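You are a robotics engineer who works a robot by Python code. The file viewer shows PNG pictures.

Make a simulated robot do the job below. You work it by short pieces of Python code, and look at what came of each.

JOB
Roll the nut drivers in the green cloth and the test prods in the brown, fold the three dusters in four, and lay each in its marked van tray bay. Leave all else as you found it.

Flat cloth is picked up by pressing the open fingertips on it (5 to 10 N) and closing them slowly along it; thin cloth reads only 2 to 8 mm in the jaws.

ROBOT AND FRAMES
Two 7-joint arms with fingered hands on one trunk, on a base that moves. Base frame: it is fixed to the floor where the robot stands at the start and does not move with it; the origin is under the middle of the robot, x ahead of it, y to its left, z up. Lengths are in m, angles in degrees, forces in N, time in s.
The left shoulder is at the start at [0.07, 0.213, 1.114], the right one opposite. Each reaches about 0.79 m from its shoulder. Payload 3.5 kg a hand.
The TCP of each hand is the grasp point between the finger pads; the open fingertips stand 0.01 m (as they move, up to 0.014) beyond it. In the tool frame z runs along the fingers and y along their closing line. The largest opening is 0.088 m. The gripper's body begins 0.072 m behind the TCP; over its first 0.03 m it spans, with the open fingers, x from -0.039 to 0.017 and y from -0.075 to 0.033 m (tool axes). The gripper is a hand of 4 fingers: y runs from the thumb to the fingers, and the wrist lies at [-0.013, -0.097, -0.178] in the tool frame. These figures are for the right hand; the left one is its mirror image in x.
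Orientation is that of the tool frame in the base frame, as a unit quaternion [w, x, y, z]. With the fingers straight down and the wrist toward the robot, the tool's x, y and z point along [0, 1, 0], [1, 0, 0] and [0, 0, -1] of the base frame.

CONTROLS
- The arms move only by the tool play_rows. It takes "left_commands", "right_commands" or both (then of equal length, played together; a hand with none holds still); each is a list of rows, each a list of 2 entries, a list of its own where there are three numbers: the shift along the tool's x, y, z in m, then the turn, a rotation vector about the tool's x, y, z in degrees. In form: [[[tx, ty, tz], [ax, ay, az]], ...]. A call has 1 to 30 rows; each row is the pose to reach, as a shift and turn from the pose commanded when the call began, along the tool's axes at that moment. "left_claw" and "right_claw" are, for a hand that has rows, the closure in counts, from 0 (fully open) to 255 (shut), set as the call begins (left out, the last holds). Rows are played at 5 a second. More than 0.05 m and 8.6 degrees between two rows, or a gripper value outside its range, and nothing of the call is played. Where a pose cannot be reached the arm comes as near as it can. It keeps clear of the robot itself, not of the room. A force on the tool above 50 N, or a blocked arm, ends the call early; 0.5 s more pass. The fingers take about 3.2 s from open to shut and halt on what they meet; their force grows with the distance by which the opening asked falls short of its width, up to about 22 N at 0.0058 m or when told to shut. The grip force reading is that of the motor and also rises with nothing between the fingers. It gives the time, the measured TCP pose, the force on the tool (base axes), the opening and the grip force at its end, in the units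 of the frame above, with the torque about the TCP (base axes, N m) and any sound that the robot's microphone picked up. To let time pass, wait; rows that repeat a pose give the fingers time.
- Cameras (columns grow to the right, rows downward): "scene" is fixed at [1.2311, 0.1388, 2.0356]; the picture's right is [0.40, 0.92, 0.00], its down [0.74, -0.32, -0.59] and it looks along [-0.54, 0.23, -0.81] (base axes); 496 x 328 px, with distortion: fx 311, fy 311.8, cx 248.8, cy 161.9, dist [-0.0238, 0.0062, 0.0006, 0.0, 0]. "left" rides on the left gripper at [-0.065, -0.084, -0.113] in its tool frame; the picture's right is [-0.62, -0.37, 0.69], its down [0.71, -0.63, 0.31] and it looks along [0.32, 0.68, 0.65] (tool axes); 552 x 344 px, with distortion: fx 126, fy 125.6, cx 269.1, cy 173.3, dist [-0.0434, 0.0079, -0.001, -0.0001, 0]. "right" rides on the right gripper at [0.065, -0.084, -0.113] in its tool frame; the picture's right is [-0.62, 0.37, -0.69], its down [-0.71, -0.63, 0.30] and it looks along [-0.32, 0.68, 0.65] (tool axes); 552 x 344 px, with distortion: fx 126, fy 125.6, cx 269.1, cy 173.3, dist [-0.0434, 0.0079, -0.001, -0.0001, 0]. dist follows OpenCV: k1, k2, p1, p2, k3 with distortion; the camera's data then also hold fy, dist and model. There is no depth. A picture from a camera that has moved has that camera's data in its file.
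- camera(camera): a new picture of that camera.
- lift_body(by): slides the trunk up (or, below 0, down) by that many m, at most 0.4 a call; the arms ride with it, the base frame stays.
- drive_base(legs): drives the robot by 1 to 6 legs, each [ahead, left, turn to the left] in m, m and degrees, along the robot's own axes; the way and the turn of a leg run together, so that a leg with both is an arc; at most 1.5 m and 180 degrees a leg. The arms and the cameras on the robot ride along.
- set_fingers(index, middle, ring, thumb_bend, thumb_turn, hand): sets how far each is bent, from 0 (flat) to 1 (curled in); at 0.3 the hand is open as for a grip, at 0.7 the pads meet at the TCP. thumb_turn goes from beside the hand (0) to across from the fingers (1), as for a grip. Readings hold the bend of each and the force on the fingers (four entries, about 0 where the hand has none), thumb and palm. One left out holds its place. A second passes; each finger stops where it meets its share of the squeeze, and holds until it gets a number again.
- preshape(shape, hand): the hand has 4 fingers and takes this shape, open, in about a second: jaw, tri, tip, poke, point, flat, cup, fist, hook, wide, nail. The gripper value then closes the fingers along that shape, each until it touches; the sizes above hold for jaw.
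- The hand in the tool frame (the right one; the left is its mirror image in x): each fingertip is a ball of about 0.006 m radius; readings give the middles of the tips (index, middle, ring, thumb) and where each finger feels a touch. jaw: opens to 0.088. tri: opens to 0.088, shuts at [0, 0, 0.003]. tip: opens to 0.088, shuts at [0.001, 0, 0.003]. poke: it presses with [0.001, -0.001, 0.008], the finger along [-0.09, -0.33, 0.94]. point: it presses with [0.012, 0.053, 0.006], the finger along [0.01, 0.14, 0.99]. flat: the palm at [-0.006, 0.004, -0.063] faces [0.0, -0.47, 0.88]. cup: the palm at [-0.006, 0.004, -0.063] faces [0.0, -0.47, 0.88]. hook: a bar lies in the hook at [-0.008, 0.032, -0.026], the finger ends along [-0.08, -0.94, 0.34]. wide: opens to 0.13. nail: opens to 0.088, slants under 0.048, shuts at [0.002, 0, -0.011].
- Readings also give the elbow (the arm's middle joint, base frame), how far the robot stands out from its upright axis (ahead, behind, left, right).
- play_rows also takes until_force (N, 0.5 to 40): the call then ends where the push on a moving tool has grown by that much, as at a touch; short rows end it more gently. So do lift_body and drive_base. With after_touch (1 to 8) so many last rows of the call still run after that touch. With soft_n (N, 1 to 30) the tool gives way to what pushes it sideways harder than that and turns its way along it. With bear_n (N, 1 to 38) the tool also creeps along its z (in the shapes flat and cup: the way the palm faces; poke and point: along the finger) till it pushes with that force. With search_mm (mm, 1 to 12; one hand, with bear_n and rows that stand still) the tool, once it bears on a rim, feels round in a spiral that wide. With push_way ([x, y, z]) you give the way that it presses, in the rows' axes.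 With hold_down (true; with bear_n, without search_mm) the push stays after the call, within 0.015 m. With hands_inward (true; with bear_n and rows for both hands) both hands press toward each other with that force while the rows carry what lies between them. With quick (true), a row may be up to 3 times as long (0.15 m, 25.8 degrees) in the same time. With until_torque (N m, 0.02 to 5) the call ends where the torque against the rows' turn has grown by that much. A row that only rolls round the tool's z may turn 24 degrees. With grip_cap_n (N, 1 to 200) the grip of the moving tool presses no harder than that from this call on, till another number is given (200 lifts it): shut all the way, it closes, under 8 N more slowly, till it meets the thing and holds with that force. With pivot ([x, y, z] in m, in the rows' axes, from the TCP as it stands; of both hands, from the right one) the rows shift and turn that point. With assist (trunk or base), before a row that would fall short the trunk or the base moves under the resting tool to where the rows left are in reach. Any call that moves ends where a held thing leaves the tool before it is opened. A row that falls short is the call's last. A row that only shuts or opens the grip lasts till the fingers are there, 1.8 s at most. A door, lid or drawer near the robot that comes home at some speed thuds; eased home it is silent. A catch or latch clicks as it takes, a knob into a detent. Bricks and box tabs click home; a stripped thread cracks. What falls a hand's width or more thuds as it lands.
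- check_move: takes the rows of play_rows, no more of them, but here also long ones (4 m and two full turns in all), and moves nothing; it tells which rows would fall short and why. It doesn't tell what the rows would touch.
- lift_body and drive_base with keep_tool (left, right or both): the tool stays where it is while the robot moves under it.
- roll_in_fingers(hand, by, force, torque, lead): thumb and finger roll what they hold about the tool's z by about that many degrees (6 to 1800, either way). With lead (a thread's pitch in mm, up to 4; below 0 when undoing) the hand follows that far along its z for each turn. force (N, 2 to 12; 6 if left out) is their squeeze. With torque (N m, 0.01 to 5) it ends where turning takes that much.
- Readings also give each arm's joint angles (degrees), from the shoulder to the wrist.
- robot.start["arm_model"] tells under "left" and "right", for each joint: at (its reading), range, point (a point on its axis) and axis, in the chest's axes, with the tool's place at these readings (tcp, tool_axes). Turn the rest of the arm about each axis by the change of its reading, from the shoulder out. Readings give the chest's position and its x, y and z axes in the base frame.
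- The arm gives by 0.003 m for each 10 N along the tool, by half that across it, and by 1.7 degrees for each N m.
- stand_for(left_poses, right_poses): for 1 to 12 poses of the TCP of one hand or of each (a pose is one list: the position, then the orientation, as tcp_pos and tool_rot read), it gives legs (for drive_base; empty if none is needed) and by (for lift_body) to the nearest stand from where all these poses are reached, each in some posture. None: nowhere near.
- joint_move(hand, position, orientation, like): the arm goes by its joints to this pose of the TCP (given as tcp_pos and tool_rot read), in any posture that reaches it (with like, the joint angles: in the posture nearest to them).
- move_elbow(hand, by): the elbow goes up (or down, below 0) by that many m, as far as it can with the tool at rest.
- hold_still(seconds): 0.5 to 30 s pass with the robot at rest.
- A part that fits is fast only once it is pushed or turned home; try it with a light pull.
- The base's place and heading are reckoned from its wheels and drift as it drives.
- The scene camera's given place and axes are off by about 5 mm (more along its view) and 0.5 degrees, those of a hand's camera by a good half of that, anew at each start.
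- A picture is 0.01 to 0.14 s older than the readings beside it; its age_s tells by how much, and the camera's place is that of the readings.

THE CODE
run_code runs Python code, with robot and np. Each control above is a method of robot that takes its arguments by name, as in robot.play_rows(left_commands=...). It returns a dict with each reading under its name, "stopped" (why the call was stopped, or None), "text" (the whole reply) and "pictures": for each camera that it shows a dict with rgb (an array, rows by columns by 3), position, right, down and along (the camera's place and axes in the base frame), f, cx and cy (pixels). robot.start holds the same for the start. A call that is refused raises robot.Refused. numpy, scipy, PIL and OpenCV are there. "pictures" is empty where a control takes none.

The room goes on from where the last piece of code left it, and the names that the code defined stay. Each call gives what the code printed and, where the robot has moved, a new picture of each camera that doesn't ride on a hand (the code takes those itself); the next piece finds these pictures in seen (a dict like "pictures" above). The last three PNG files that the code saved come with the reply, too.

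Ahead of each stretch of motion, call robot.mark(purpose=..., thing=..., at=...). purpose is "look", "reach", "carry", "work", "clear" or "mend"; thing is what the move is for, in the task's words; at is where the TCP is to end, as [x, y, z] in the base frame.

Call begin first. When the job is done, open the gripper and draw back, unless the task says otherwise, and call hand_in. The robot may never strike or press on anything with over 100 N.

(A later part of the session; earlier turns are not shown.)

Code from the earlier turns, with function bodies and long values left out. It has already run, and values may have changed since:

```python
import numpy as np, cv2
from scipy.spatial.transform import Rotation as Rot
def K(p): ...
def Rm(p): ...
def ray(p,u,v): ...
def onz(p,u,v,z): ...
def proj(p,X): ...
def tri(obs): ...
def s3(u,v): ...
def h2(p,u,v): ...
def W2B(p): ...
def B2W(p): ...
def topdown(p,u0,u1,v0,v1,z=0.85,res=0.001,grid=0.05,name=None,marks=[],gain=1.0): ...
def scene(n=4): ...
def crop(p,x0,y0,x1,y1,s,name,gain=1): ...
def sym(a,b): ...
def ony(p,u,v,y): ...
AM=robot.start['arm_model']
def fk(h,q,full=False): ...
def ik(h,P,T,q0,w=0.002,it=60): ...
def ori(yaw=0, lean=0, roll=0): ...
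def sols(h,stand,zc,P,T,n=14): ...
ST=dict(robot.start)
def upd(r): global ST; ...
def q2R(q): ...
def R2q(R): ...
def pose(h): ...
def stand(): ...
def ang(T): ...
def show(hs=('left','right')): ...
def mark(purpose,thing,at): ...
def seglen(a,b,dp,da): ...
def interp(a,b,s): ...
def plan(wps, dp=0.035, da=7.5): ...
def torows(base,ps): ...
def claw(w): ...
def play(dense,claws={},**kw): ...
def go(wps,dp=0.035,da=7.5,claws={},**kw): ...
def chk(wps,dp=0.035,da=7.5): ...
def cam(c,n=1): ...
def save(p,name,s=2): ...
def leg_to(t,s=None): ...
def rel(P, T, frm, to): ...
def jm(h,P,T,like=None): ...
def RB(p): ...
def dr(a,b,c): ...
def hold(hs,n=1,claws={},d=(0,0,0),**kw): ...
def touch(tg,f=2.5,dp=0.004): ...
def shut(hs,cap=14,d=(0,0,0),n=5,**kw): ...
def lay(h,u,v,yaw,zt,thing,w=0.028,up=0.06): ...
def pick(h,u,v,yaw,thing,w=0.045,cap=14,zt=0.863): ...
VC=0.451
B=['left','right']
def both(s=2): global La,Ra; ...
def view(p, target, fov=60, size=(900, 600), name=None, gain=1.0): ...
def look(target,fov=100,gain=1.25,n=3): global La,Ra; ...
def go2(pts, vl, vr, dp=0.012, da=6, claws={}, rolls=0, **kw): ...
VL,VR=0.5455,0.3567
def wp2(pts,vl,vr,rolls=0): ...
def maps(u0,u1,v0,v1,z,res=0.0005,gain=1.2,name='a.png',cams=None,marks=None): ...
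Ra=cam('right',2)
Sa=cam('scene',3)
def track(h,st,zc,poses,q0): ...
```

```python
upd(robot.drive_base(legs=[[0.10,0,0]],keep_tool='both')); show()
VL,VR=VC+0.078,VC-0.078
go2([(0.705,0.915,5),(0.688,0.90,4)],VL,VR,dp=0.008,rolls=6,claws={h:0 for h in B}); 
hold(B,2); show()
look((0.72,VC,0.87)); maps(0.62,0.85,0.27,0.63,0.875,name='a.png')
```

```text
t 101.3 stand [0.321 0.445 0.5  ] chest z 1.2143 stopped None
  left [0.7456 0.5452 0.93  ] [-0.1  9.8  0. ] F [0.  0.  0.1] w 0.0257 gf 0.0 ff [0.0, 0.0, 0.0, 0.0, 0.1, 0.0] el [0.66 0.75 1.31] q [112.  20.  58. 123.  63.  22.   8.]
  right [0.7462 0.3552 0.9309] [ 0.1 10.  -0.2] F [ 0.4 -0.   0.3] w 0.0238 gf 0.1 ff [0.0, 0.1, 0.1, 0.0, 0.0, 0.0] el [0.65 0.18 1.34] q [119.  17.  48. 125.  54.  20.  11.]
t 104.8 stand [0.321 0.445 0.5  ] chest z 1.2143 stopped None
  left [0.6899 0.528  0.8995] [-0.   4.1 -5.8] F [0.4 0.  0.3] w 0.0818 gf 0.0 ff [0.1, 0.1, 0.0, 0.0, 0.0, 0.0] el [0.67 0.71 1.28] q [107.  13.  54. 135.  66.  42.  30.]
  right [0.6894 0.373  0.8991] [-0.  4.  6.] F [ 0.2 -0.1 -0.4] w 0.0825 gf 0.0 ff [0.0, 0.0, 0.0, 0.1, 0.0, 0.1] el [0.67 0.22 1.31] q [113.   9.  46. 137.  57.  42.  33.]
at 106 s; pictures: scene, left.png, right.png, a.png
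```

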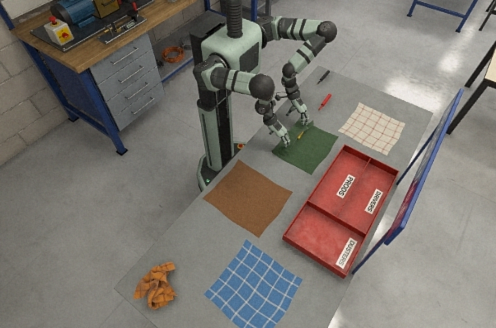

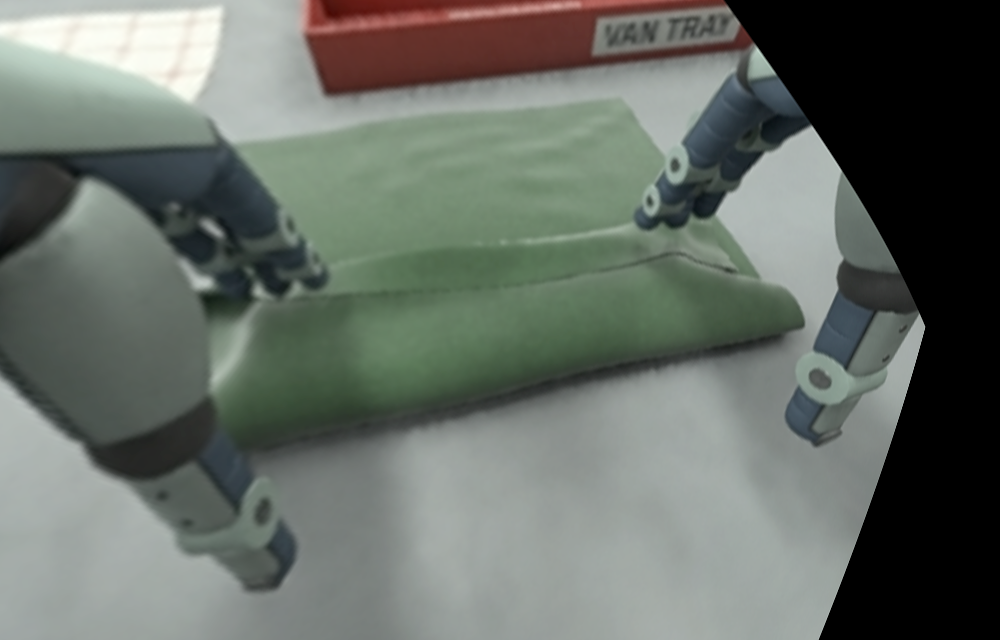

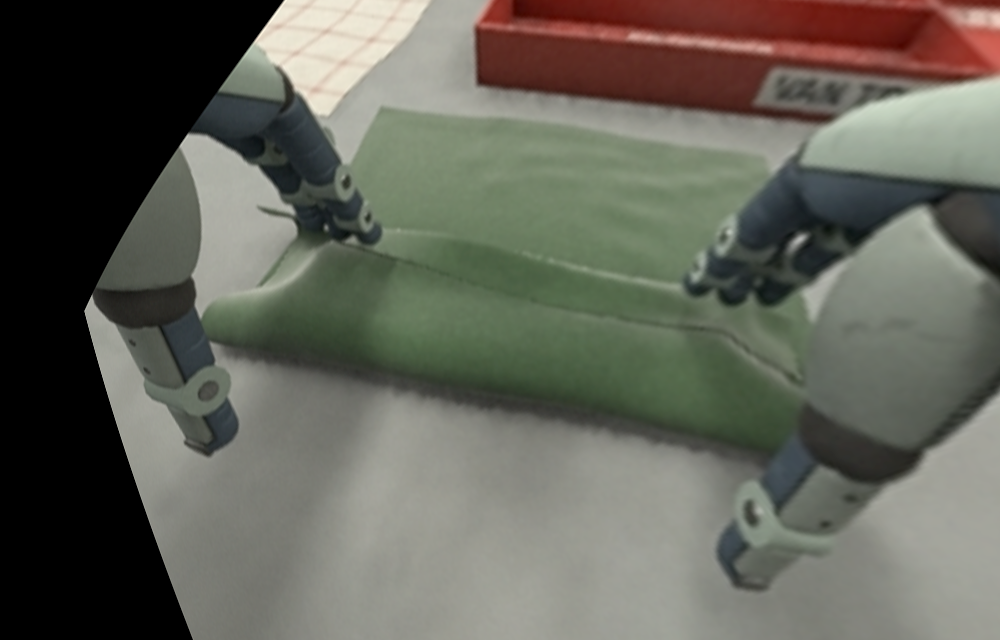

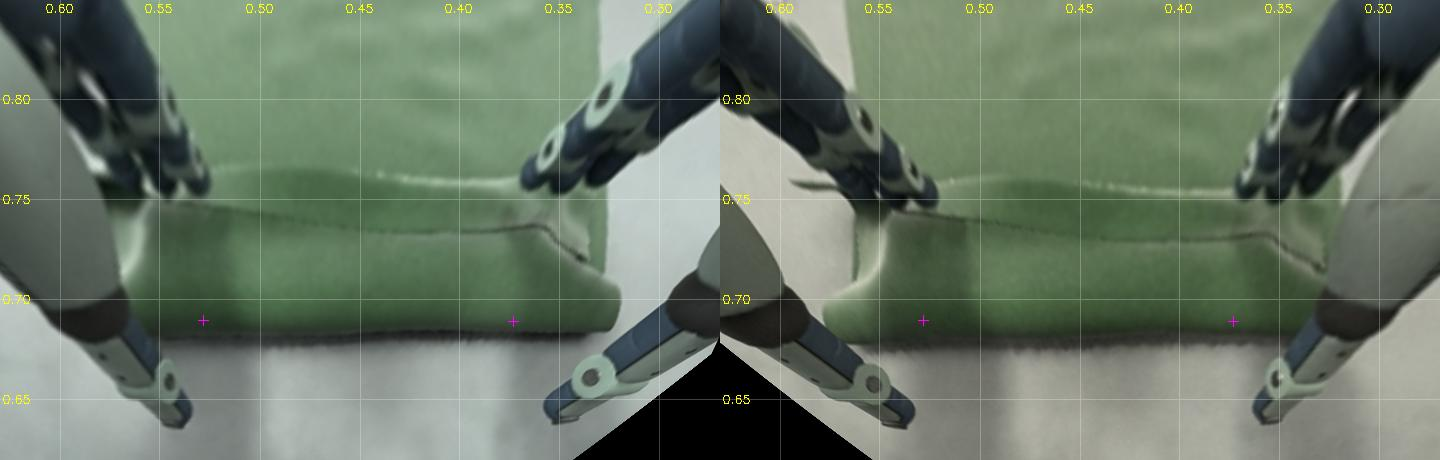

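```python
mark('work','green cloth',(0.725,VL,0.866))
go2([(0.686,0.883,4)],VL,VR,dp=0.004,rolls=6,until_force=1.5); show()
z0=pose('left')[0][2]
go2([(0.70,z0,4),(0.712,z0-0.003,4)],VL,VR,dp=0.006,rolls=6); show()
look((0.73,VC,0.87)); maps(0.62,0.85,0.27,0.63,0.875,name='a.png')
```

```text
t 108.3 stand [0.321 0.445 0.5  ] chest z 1.2145 stopped stopped in row 5 (left hand): the force on the tool changed by as much as was asked; the commanded pose now lies on the row's line, as far along as the tool got
  left [0.6878 0.5289 0.8879] [-0.   3.8 -6.2] F [0.  0.  1.5] w 0.0818 gf 0.3 ff [0.1, 0.0, 0.1, 0.0, 0.0, 0.0] el [0.68 0.71 1.27] q [104.  13.  53. 134.  66.  45.  30.]
  right [0.688  0.3741 0.8881] [-0.  4.  6.] F [ 0.3 -0.2 -0.4] w 0.0825 gf 0.1 ff [0.1, 0.0, 0.0, 0.0, 0.0, 0.0] el [0.68 0.22 1.3 ] q [111.   8.  44. 135.  57.  44.  33.]
t 110.1 stand [0.321 0.445 0.5  ] chest z 1.2145 stopped None
  left [0.7115 0.5292 0.885 ] [ 0.1  4.3 -5.9] F [0.  0.2 0.2] w 0.0822 gf 0.1 ff [0.1, 0.1, 0.1, 0.0, 0.0, 0.1] el [0.67 0.73 1.27] q [104.  17.  53. 130.  60.  42.  19.]
  right [0.7112 0.3726 0.8846] [0.1 4.1 6.1] F [ 0.3 -0.3 -0.6] w 0.0825 gf 0.0 ff [0.0, 0.0, 0.0, 0.0, 0.0, 0.1] el [0.68 0.2  1.3 ] q [110.  12.  44. 131.  52.  42.  23.]
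at 110 s; pictures: scene, left.png, right.png, a.png
```

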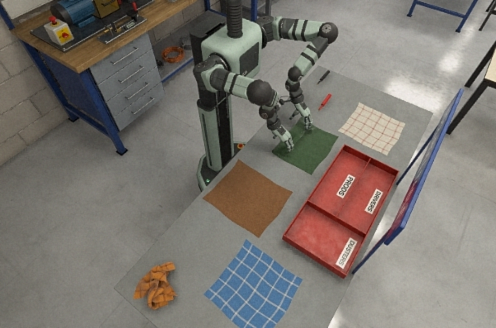

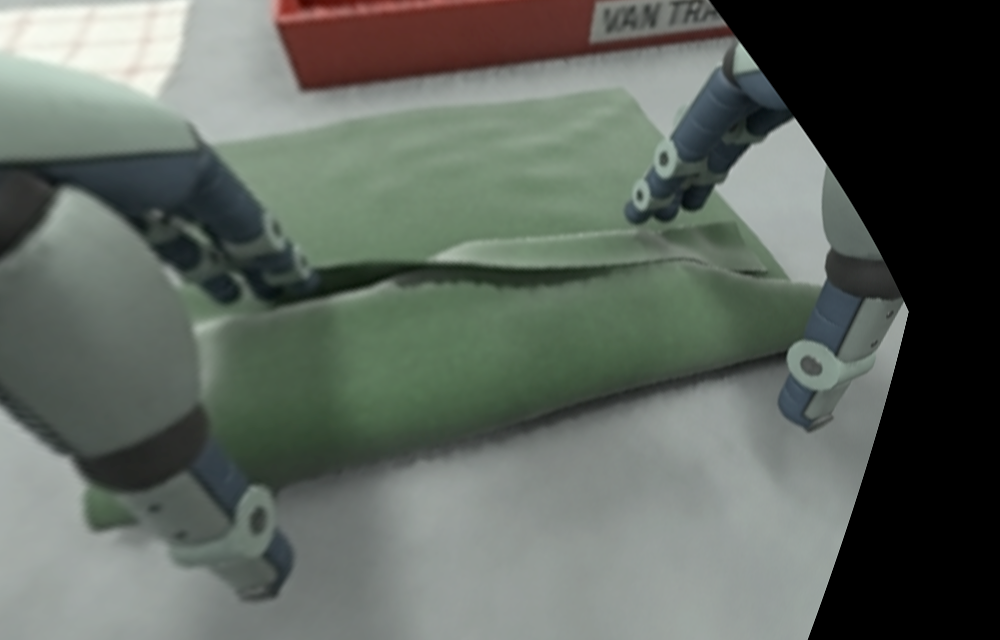

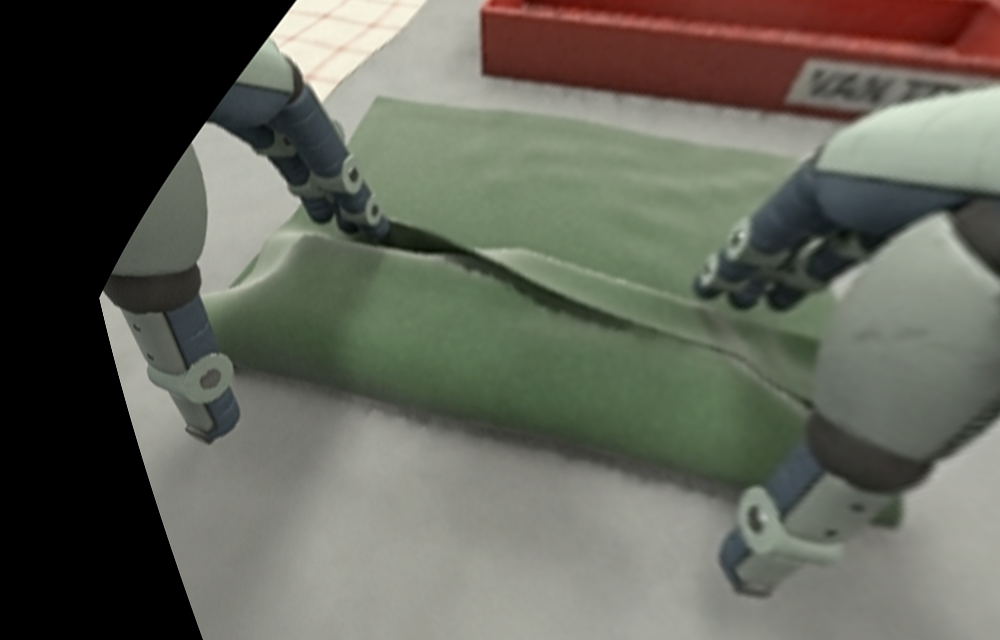

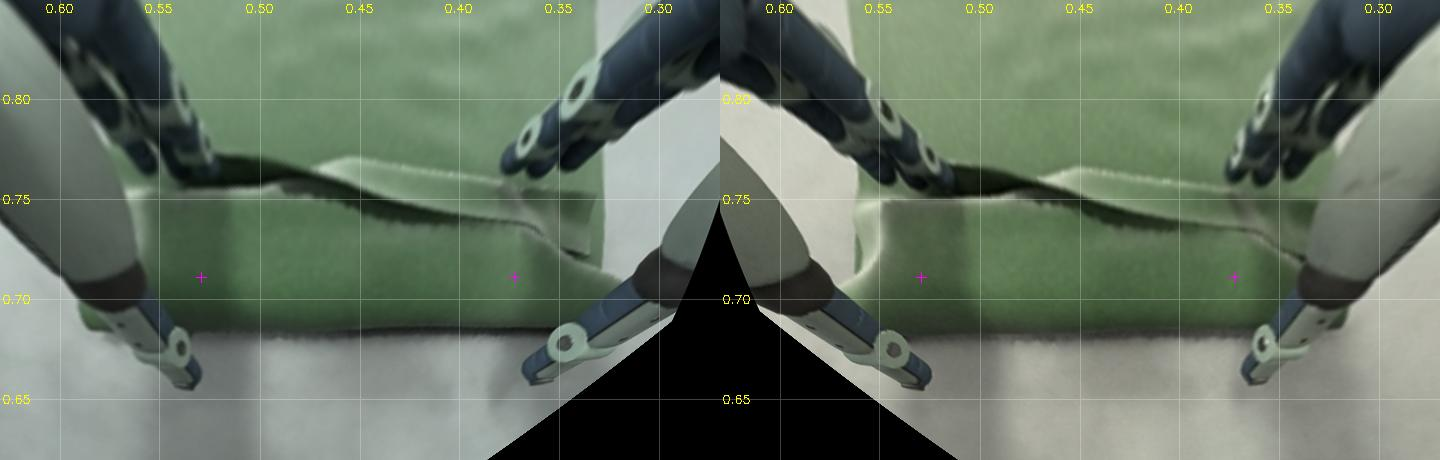

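```python
TL=ori(0,4,-6);TR=ori(0,4,6)
go({'left':[((0.718,VL,0.88),TL),((0.72,VL,0.872),TL)],'right':[((0.69,VR+0.004,0.892),TR),((0.675,VR+0.008,0.89),TR)]},dp=0.008); show()
go({'right':[((0.675,VR+0.008,0.872),TR)]},dp=0.004,until_force=1.2); show()
look((0.73,VC,0.87)); maps(0.62,0.85,0.27,0.63,0.875,name='a.png')
```

```text
t 111.5 stand [0.321 0.445 0.5  ] chest z 1.2145 stopped None
  left [0.7204 0.5297 0.8718] [-0.1  4.  -6.3] F [-0.2 -0.1  0.1] w 0.0822 gf 0.0 ff [0.1, 0.1, 0.0, 0.1, 0.0, 0.1] el [0.67 0.74 1.26] q [102.  18.  52. 126.  56.  44.  14.]
  right [0.6755 0.3811 0.8906] [-0.  4.  6.] F [ 0.2 -0.2 -0.1] w 0.0825 gf 0.0 ff [0.0, 0.0, 0.0, 0.0, 0.0, 0.0] el [0.68 0.25 1.3 ] q [111.   3.  45. 137.  60.  43.  41.]
t 112.5 stand [0.321 0.445 0.5  ] chest z 1.2145 stopped stopped in row 3 (right hand): the force on the tool changed by as much as was asked; the commanded pose now lies on the row's line, as far along as the tool got
  left [0.7201 0.5296 0.8719] [-0.1  4.  -6.3] F [-0.2 -0.2  0.2] w 0.0822 gf 0.0 ff [0.1, 0.1, 0.0, 0.1, 0.0, 0.1] el [0.67 0.74 1.26] q [102.  18.  52. 126.  56.  44.  14.]
  right [0.6754 0.3809 0.8866] [-0.  4.  6.] F [ 0.6 -0.2  0.2] w 0.0825 gf 0.0 ff [0.1, 0.0, 0.1, 0.0, 0.0, 0.0] el [0.68 0.25 1.3 ] q [111.   3.  45. 137.  60.  44.  41.]
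at 113 s; pictures: scene, left.png, right.png, a.png
```

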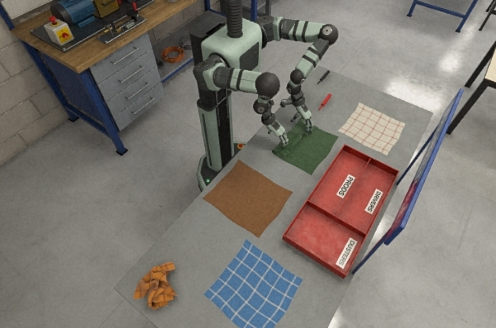

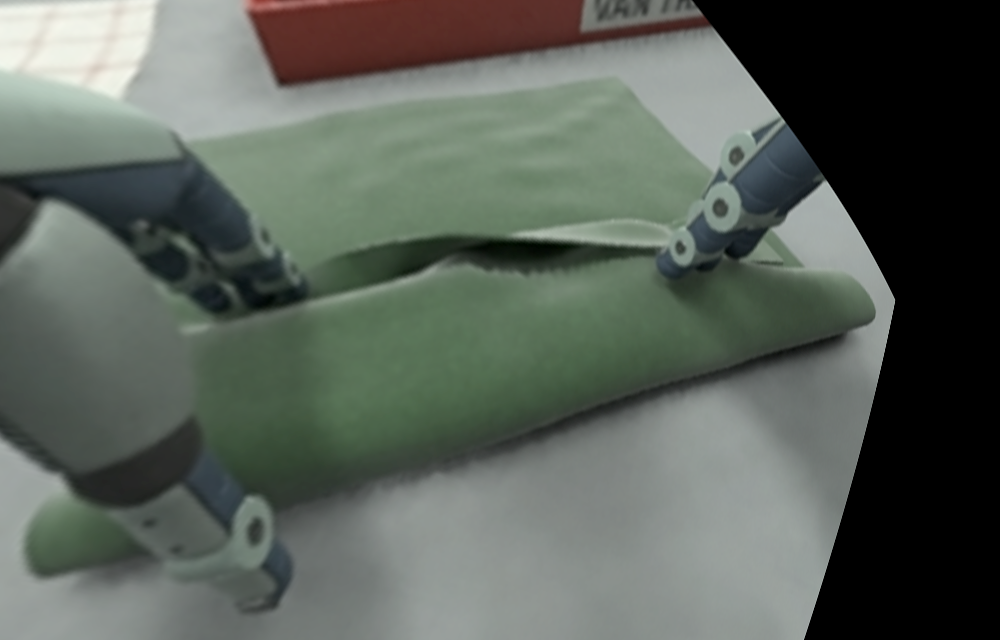

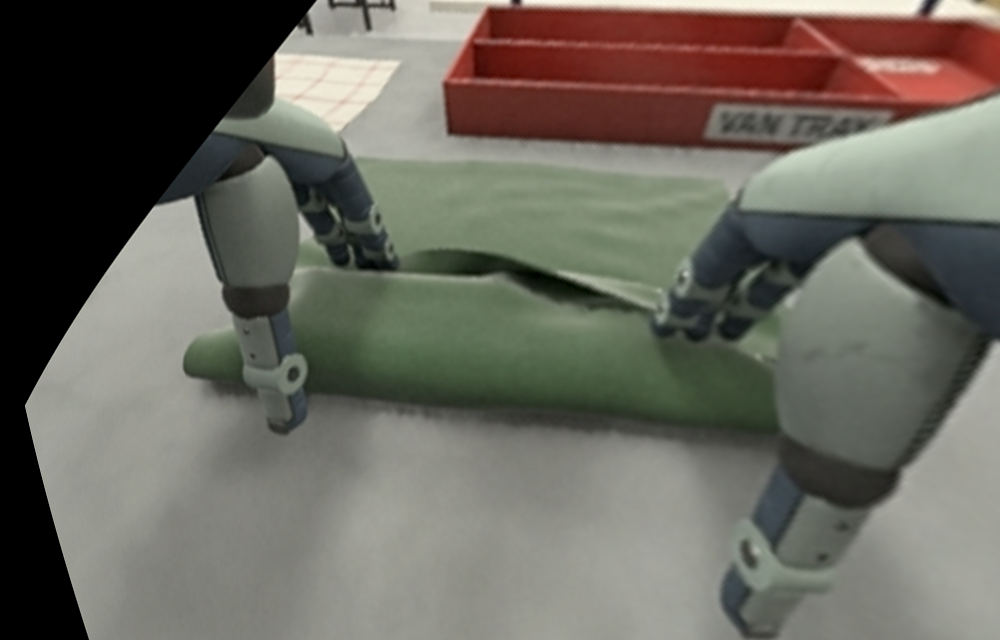

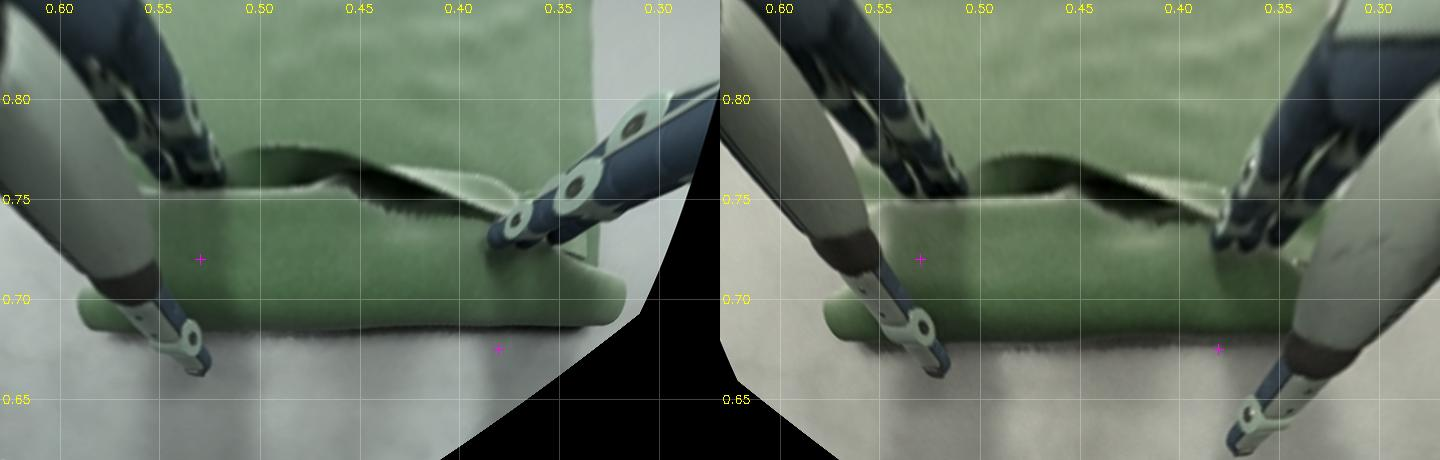

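```python
go({'right':[((0.685,VR+0.008,0.886),TR),((0.695,VR+0.008,0.882),TR),((0.708,VR+0.006,0.877),TR),((0.718,VR+0.004,0.872),TR)]},dp=0.006); show()
look((0.73,VC,0.87)); maps(0.62,0.85,0.27,0.63,0.868,name='a.png')
```

```text
t 114.7 stand [0.321 0.445 0.5  ] chest z 1.2145 stopped None
  left [0.7203 0.5293 0.8719] [-0.1  4.  -6.3] F [-0.  -0.2  0.3] w 0.0822 gf 0.0 ff [0.0, 0.0, 0.0, 0.0, 0.0, 0.0] el [0.67 0.74 1.26] q [102.  18.  52. 126.  56.  44.  14.]
  right [0.7182 0.3763 0.8723] [-0.   3.8  5.6] F [ 0.2 -0.4  0.1] w 0.0825 gf 0.0 ff [0.0, 0.0, 0.0, 0.0, 0.1, 0.0] el [0.68 0.21 1.29] q [109.  10.  42. 128.  50.  42.  22.]
at 115 s; pictures: scene, left.png, right.png, a.png
```

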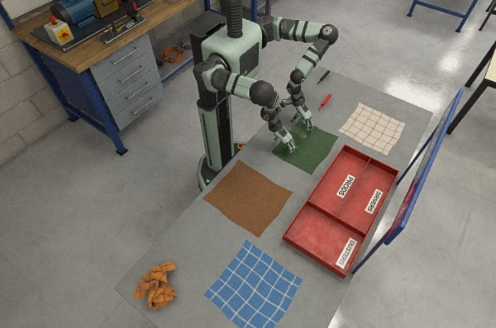

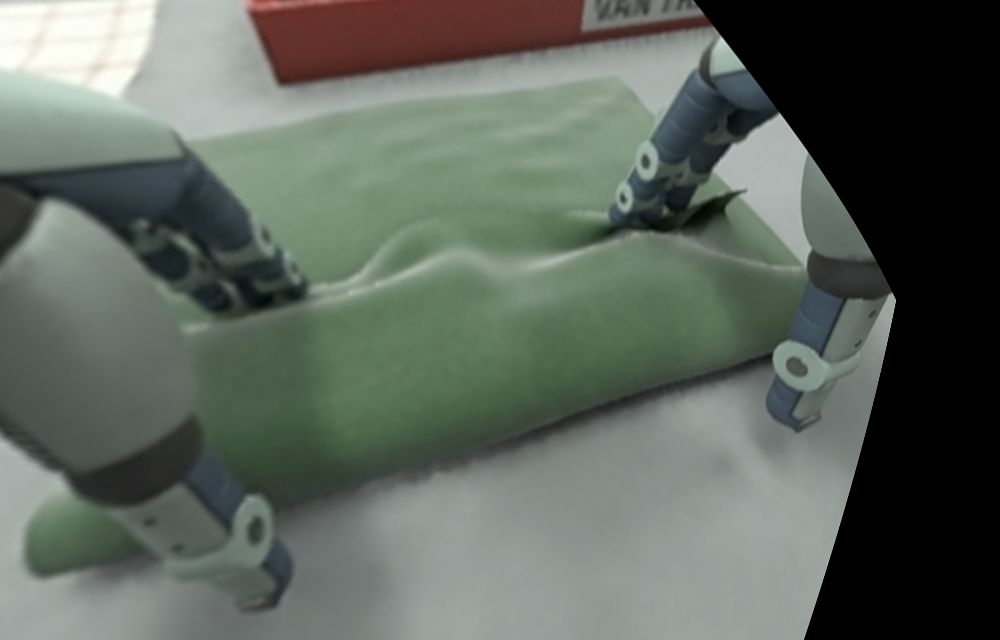

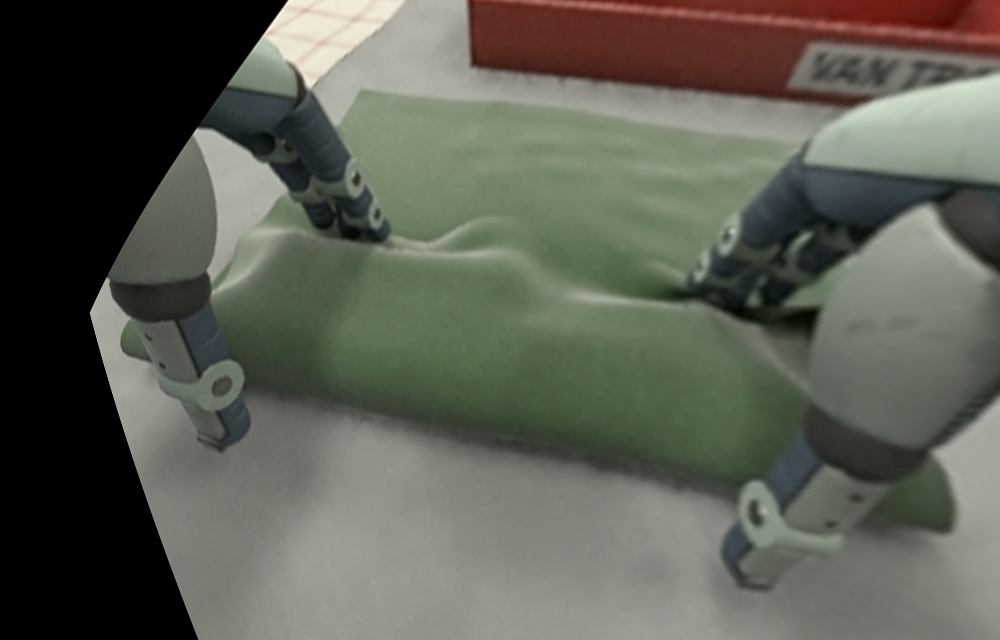

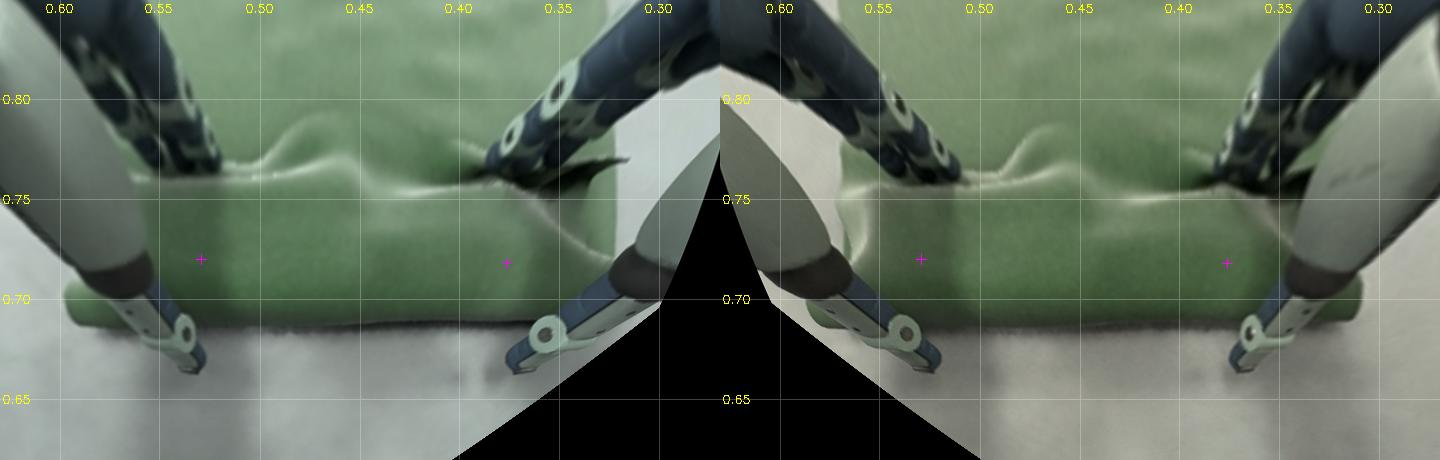

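```python
VR=0.378
go2([(0.72,0.8665,0)],VL,VR,dp=0.004,rolls=6); show()
shut(B,cap=9,n=10); show()
print(ST['left_fingertips'],ST['right_fingertips'])
look((0.73,VC,0.87)); maps(0.62,0.85,0.27,0.63,0.868,name='a.png')
```

```text
t 115.7 stand [0.321 0.445 0.5  ] chest z 1.2145 stopped None
  left [0.7199 0.5288 0.8668] [-0.1  0.2 -5.9] F [0.1 0.  0.3] w 0.0822 gf 0.1 ff [0.1, 0.0, 0.0, 0.1, 0.2, 0.0] el [0.68 0.72 1.25] q [100.  15.  50. 127.  59.  50.  18.]
  right [0.7198 0.3795 0.8675] [ 0.  -0.1  6.4] F [-0.2  0.1  0.4] w 0.0825 gf 0.0 ff [0.0, 0.0, 0.0, 0.0, 0.2, 0.0] el [0.68 0.22 1.28] q [107.   7.  41. 128.  52.  48.  26.]
t 121.7 stand [0.321 0.445 0.5  ] chest z 1.2145 stopped None
  left [0.7196 0.5286 0.8669] [-0.4  0.3 -6. ] F [0.1 0.7 0.2] w 0.0442 gf 9.0 ff [0.0, 0.3, 0.0, 0.1, 0.5, 0.1] el [0.68 0.72 1.25] q [100.  15.  50. 127.  58.  50.  18.]
  right [0.7195 0.3782 0.8681] [ 0.1 -0.1  6.4] F [ 0.1 -1.2  2.7] w 0.0419 gf 9.3 ff [0.0, 0.1, 0.1, 0.0, 1.3, 0.0] el [0.68 0.22 1.28] q [107.   7.  41. 128.  52.  48.  26.]
[[-0.0047, 0.0304, 0.0047], [0.0104, 0.0284, 0.0051], [0.0234, 0.0289, 0.0001], [-0.0003, -0.0285, 0.0029]] [[0.0049, 0.0353, 0.0051], [-0.0087, 0.0096, 0.0082], [-0.0223, 0.0169, -0.0002], [0.0001, -0.0348, 0.0029]]
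at 122 s; pictures: scene, left.png, right.png, a.png
```

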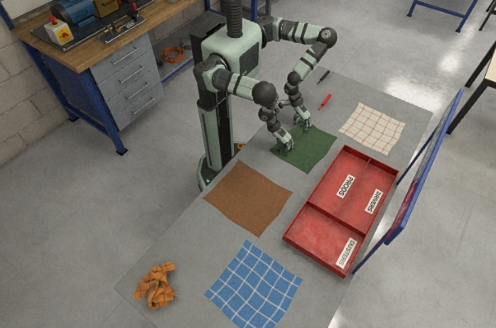

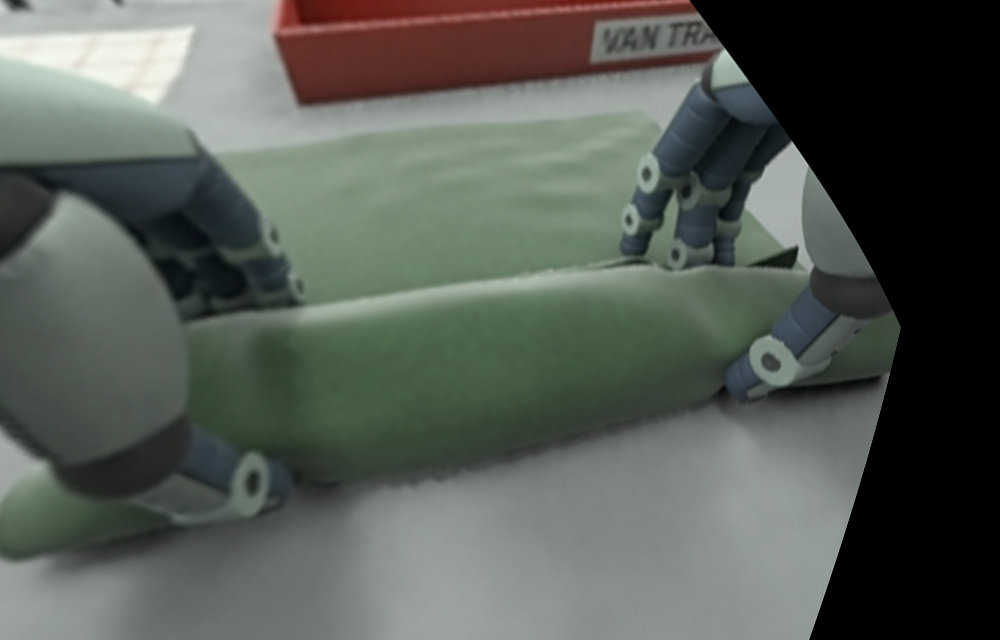

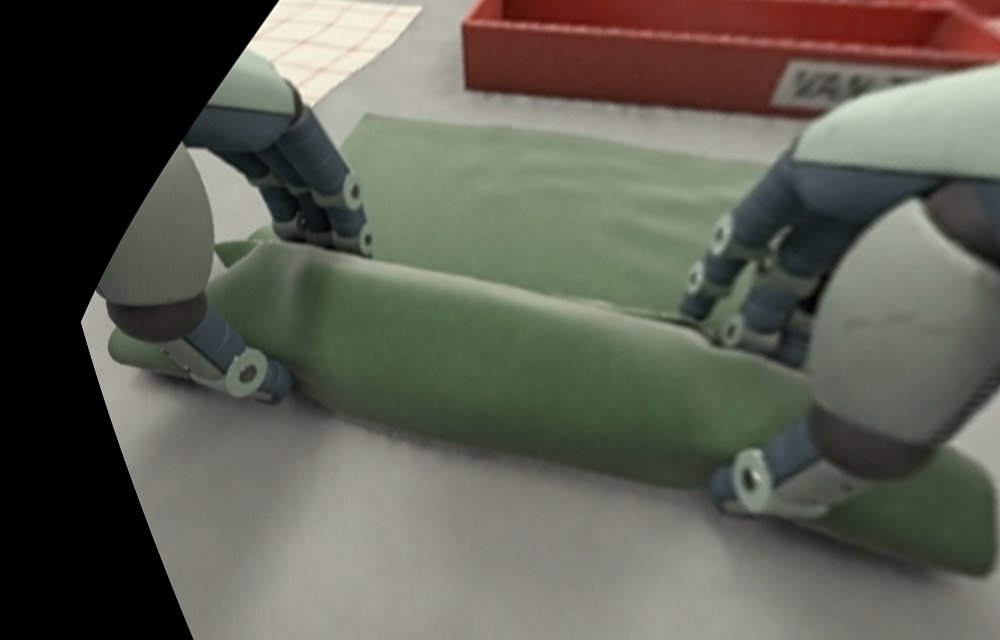

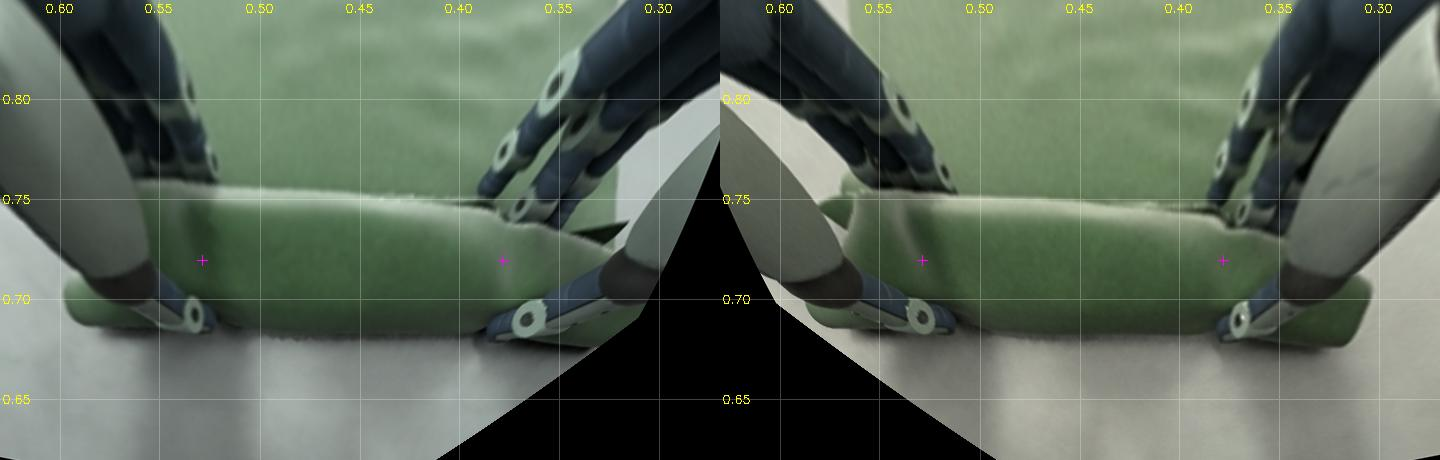

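```python
def arc(u0,u1,l0,l1,r=0.036,n=10,zb=0.863):
    out=[]
    for i in range(1,n+1):
        s=i/n; l=l0+(l1-l0)*s; a=np.radians(l)
        out.append((u0+(u1-u0)*s, zb+r*abs(np.sin(a))+0.005*np.cos(a), l))
    return out
pts=arc(0.72,0.742,0,78,n=13)
print(chk(wp2(pts,VL,VR,6),dp=0.02,da=7))
```

```text
every row is in reach
left fingertips at the last pose, as now bent (base frame): [[0.365, 0.835, 0.868], [0.354, 0.846, 0.871], [0.35, 0.86, 0.871], [0.352, 0.834, 0.926]]
right fingertips at the last pose, as now bent (base frame): [[0.437, 0.715, 0.863], [0.436, 0.698, 0.886], [0.45, 0.69, 0.882], [0.429, 0.704, 0.932]]
at 122 s; pictures: scene
```

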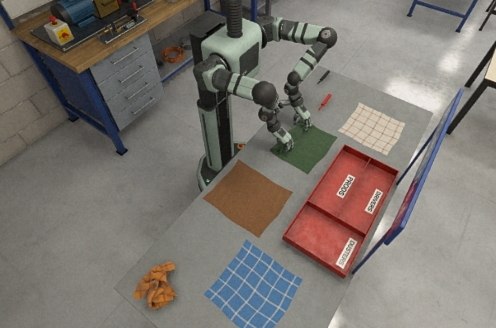

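```python
mark('work','green roll',(0.742,VL,0.899))
go2(pts,VL,VR,dp=0.02,da=7,rolls=6); show()
print(ST['left_fingertips'],ST['right_fingertips'])
La=cam('left',3);Ra=cam('right',3)
view(La,(0.74,VC,0.88),100,(1000,640),'left.png',1.3);view(Ra,(0.74,VC,0.88),100,(1000,640),'right.png',1.3)
Sa=cam('scene',3); crop(Sa,240,90,360,190,8,'c.png',1.3)
```

```text
t 124.9 stand [0.321 0.445 0.5  ] chest z 1.2153 stopped None
  left [0.743  0.5283 0.8993] [ 0.6 77.7 -5.6] F [ 0.2  0.1 -1.2] w 0.0195 gf 8.9 ff [0.1, 0.5, 0.0, 0.0, 2.0, 0.0] el [0.68 0.6  1.2 ] q [ 92. -11.  21.  43.  56. -84. -30.]
  right [0.7426 0.3789 0.8976] [-0.5 78.1  5.7] F [3.6 0.7 0.3] w 0.0165 gf 9.1 ff [0.0, 0.0, 0.0, 0.0, 0.1, 0.0] el [0.68 0.29 1.21] q [ 94.  -8.  23.  50.  45. -81. -19.]
[[-0.0047, 0.0217, 0.0025], [0.0097, 0.0123, 0.0056], [0.0226, 0.0175, 0.0003], [-0.0022, -0.0126, 0.0028]] [[0.0046, 0.0229, 0.0024], [-0.0095, -0.0003, 0.0035], [-0.0231, 0.0041, 0.0019], [0.0006, -0.0133, 0.0007]]
at 127 s; pictures: scene, left.png, right.png, c.png
```

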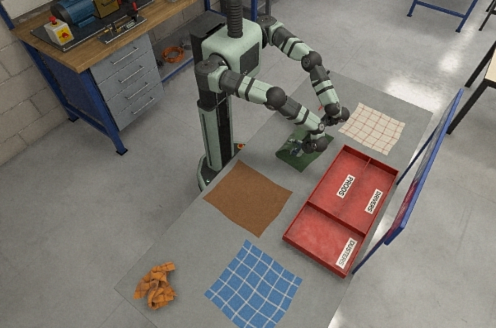

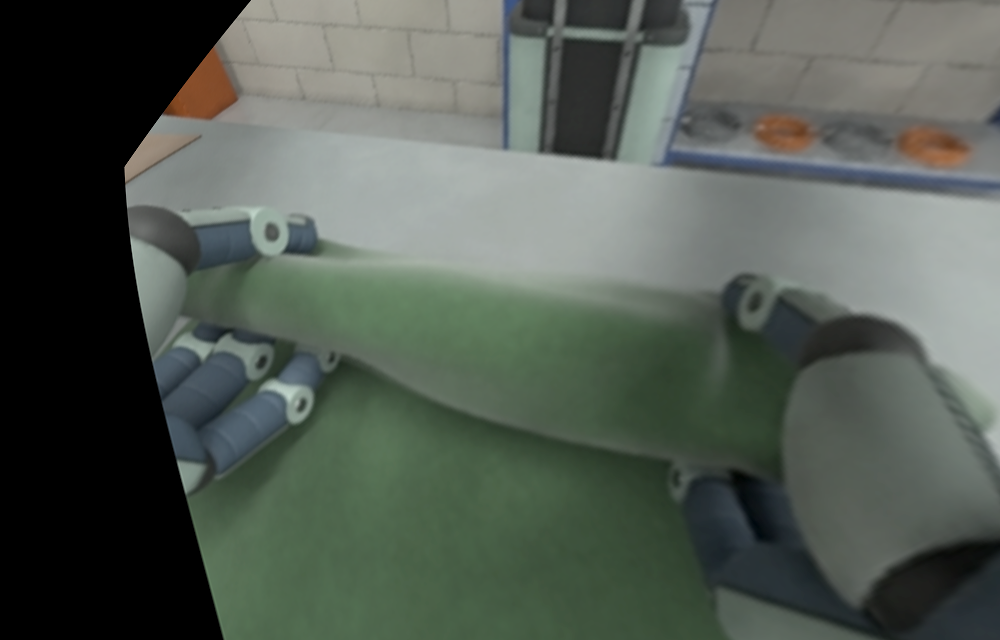

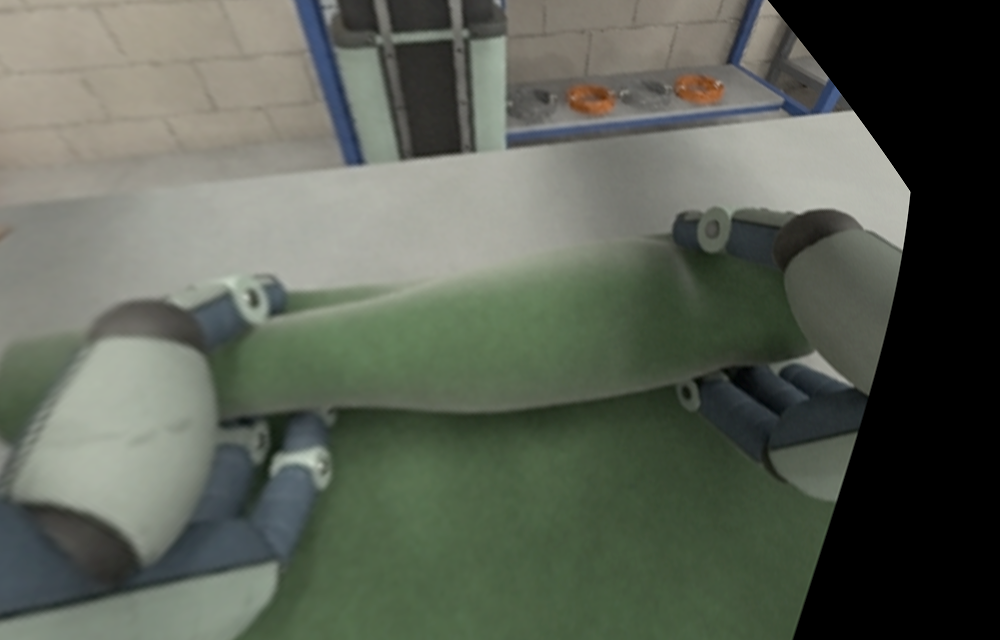

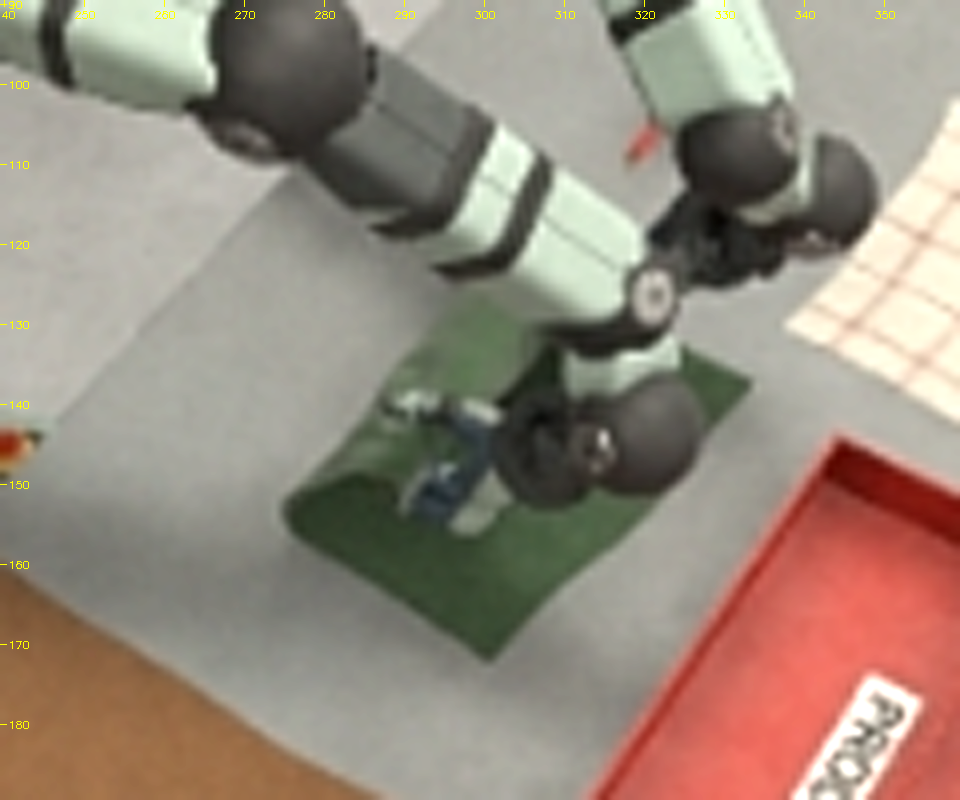

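```python
maps(0.66,0.92,0.27,0.63,0.895,name='a.png')
save(La,'left.png');save(Ra,'right.png')
```

```text
at 127 s; pictures: a.png, left.png, right.png
```

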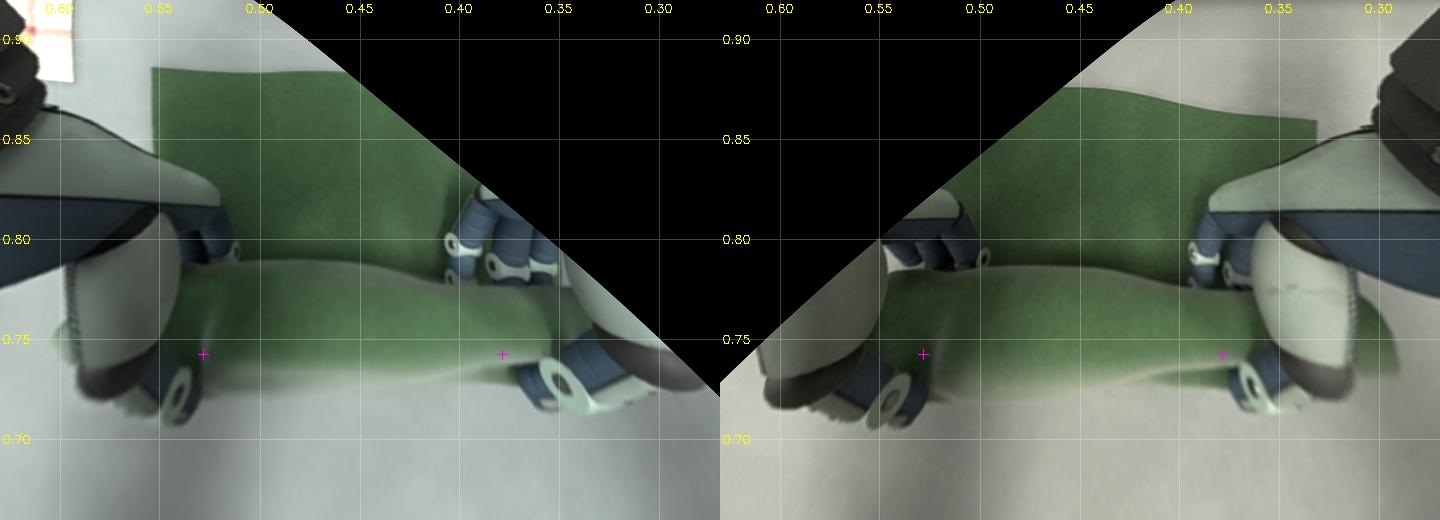

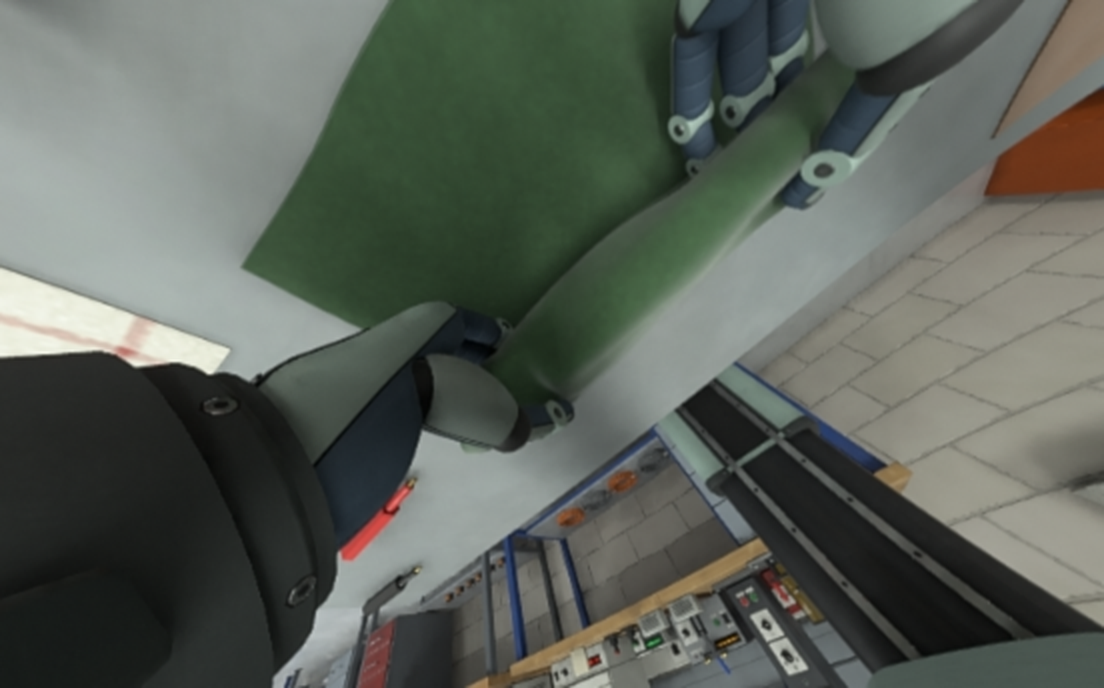

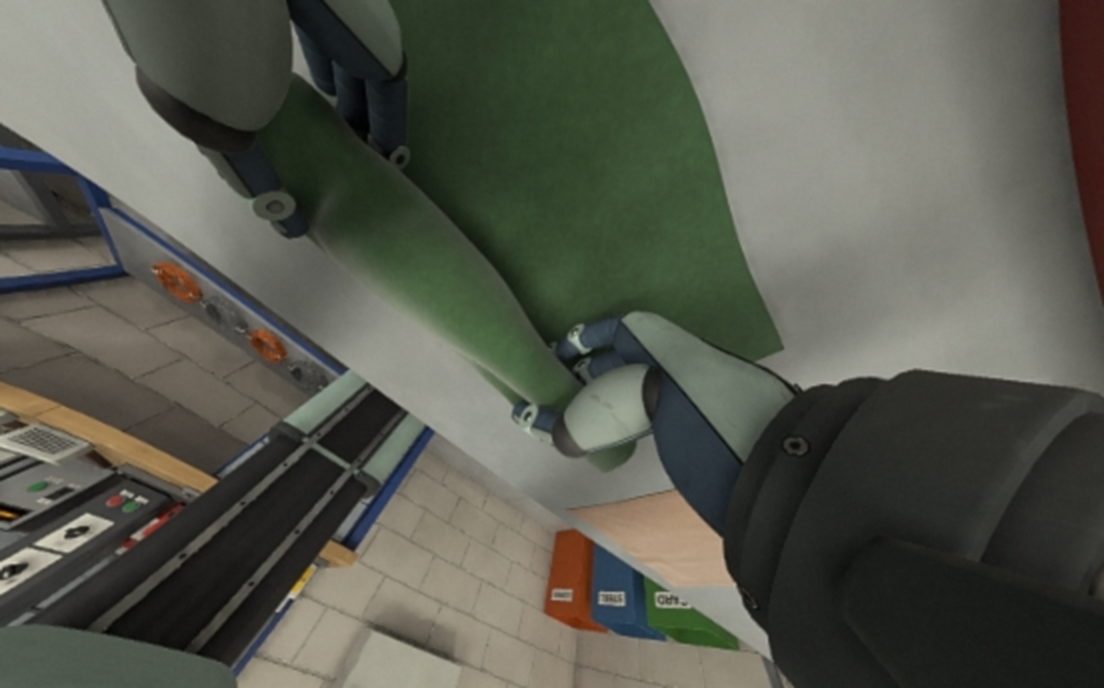

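```python
mark('clear','green roll',(0.748,VL+0.085,0.893))
go2([(0.745,0.896,78),(0.748,0.893,78),(0.748,0.893,78)],VL,VR,dp=0.002,rolls=6,claws={h:claw(0.04) for h in B}); show()
print(ST['left_fingertips'],ST['right_fingertips'])
La=cam('left',2);Ra=cam('right',2); maps(0.66,0.92,0.27,0.63,0.885,name='a.png')
go2([(0.75,0.893,78)],VL+0.04,VR-0.04,dp=0.008,rolls=6); show()
La=cam('left',2);Ra=cam('right',2); maps(0.66,0.92,0.27,0.63,0.88,name='b.png')
view(Ra,(0.75,VC,0.88),100,(1000,640),'right.png',1.3)
```

```text
t 129.2 stand [0.321 0.445 0.5  ] chest z 1.2157 stopped None
  left [0.7464 0.5291 0.8956] [ 0.9 77.8 -5.6] F [-3.6 -0.1 11.3] w 0.038 gf 0.2 ff [0.0, 8.5, 0.0, 0.0, 0.0, 0.0] el [0.68 0.6  1.19] q [ 90. -12.  18.  39.  52. -88. -28.]
  right [0.7468 0.3777 0.8952] [-1.5 77.7  4.4] F [ 2.2 -0.   7.9] w 0.0386 gf 0.1 ff [0.1, 4.1, 0.1, 0.1, 0.1, 0.1] el [0.68 0.3  1.2 ] q [ 93.  -9.  21.  46.  43. -83. -18.]
[[-0.0053, 0.0267, 0.0035], [0.0081, 0.0235, 0.0033], [0.0229, 0.0257, 0.0], [-0.0005, -0.0259, 0.0035]] [[0.0061, 0.0253, 0.0031], [-0.0089, 0.0238, 0.0029], [-0.0232, 0.0266, 0.0003], [-0.0002, -0.0264, 0.003]]
t 132.1 stand [0.321 0.445 0.5  ] chest z 1.2155 stopped None
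  left [0.7528 0.5666 0.8963] [-4.3 76.8 -9.5] F [ 0.2 -7.  19.4] w 0.0389 gf 0.1 ff [0.1, 19.0, 0.0, 0.1, 0.0, 0.1] el [0.68 0.62 1.19] q [ 91.  -8.  16.  42.  50. -86. -31.]
  right [0.7515 0.3403 0.8955] [ 3.1 77.   8.5] F [ 3.2  5.5 15.2] w 0.0389 gf 0.0 ff [0.0, 9.4, 0.0, 0.0, 0.0, 0.0] el [0.69 0.28 1.21] q [ 94.  -5.  19.  49.  41. -82. -22.]
at 132 s; pictures: scene, a.png, b.png, right.png
```

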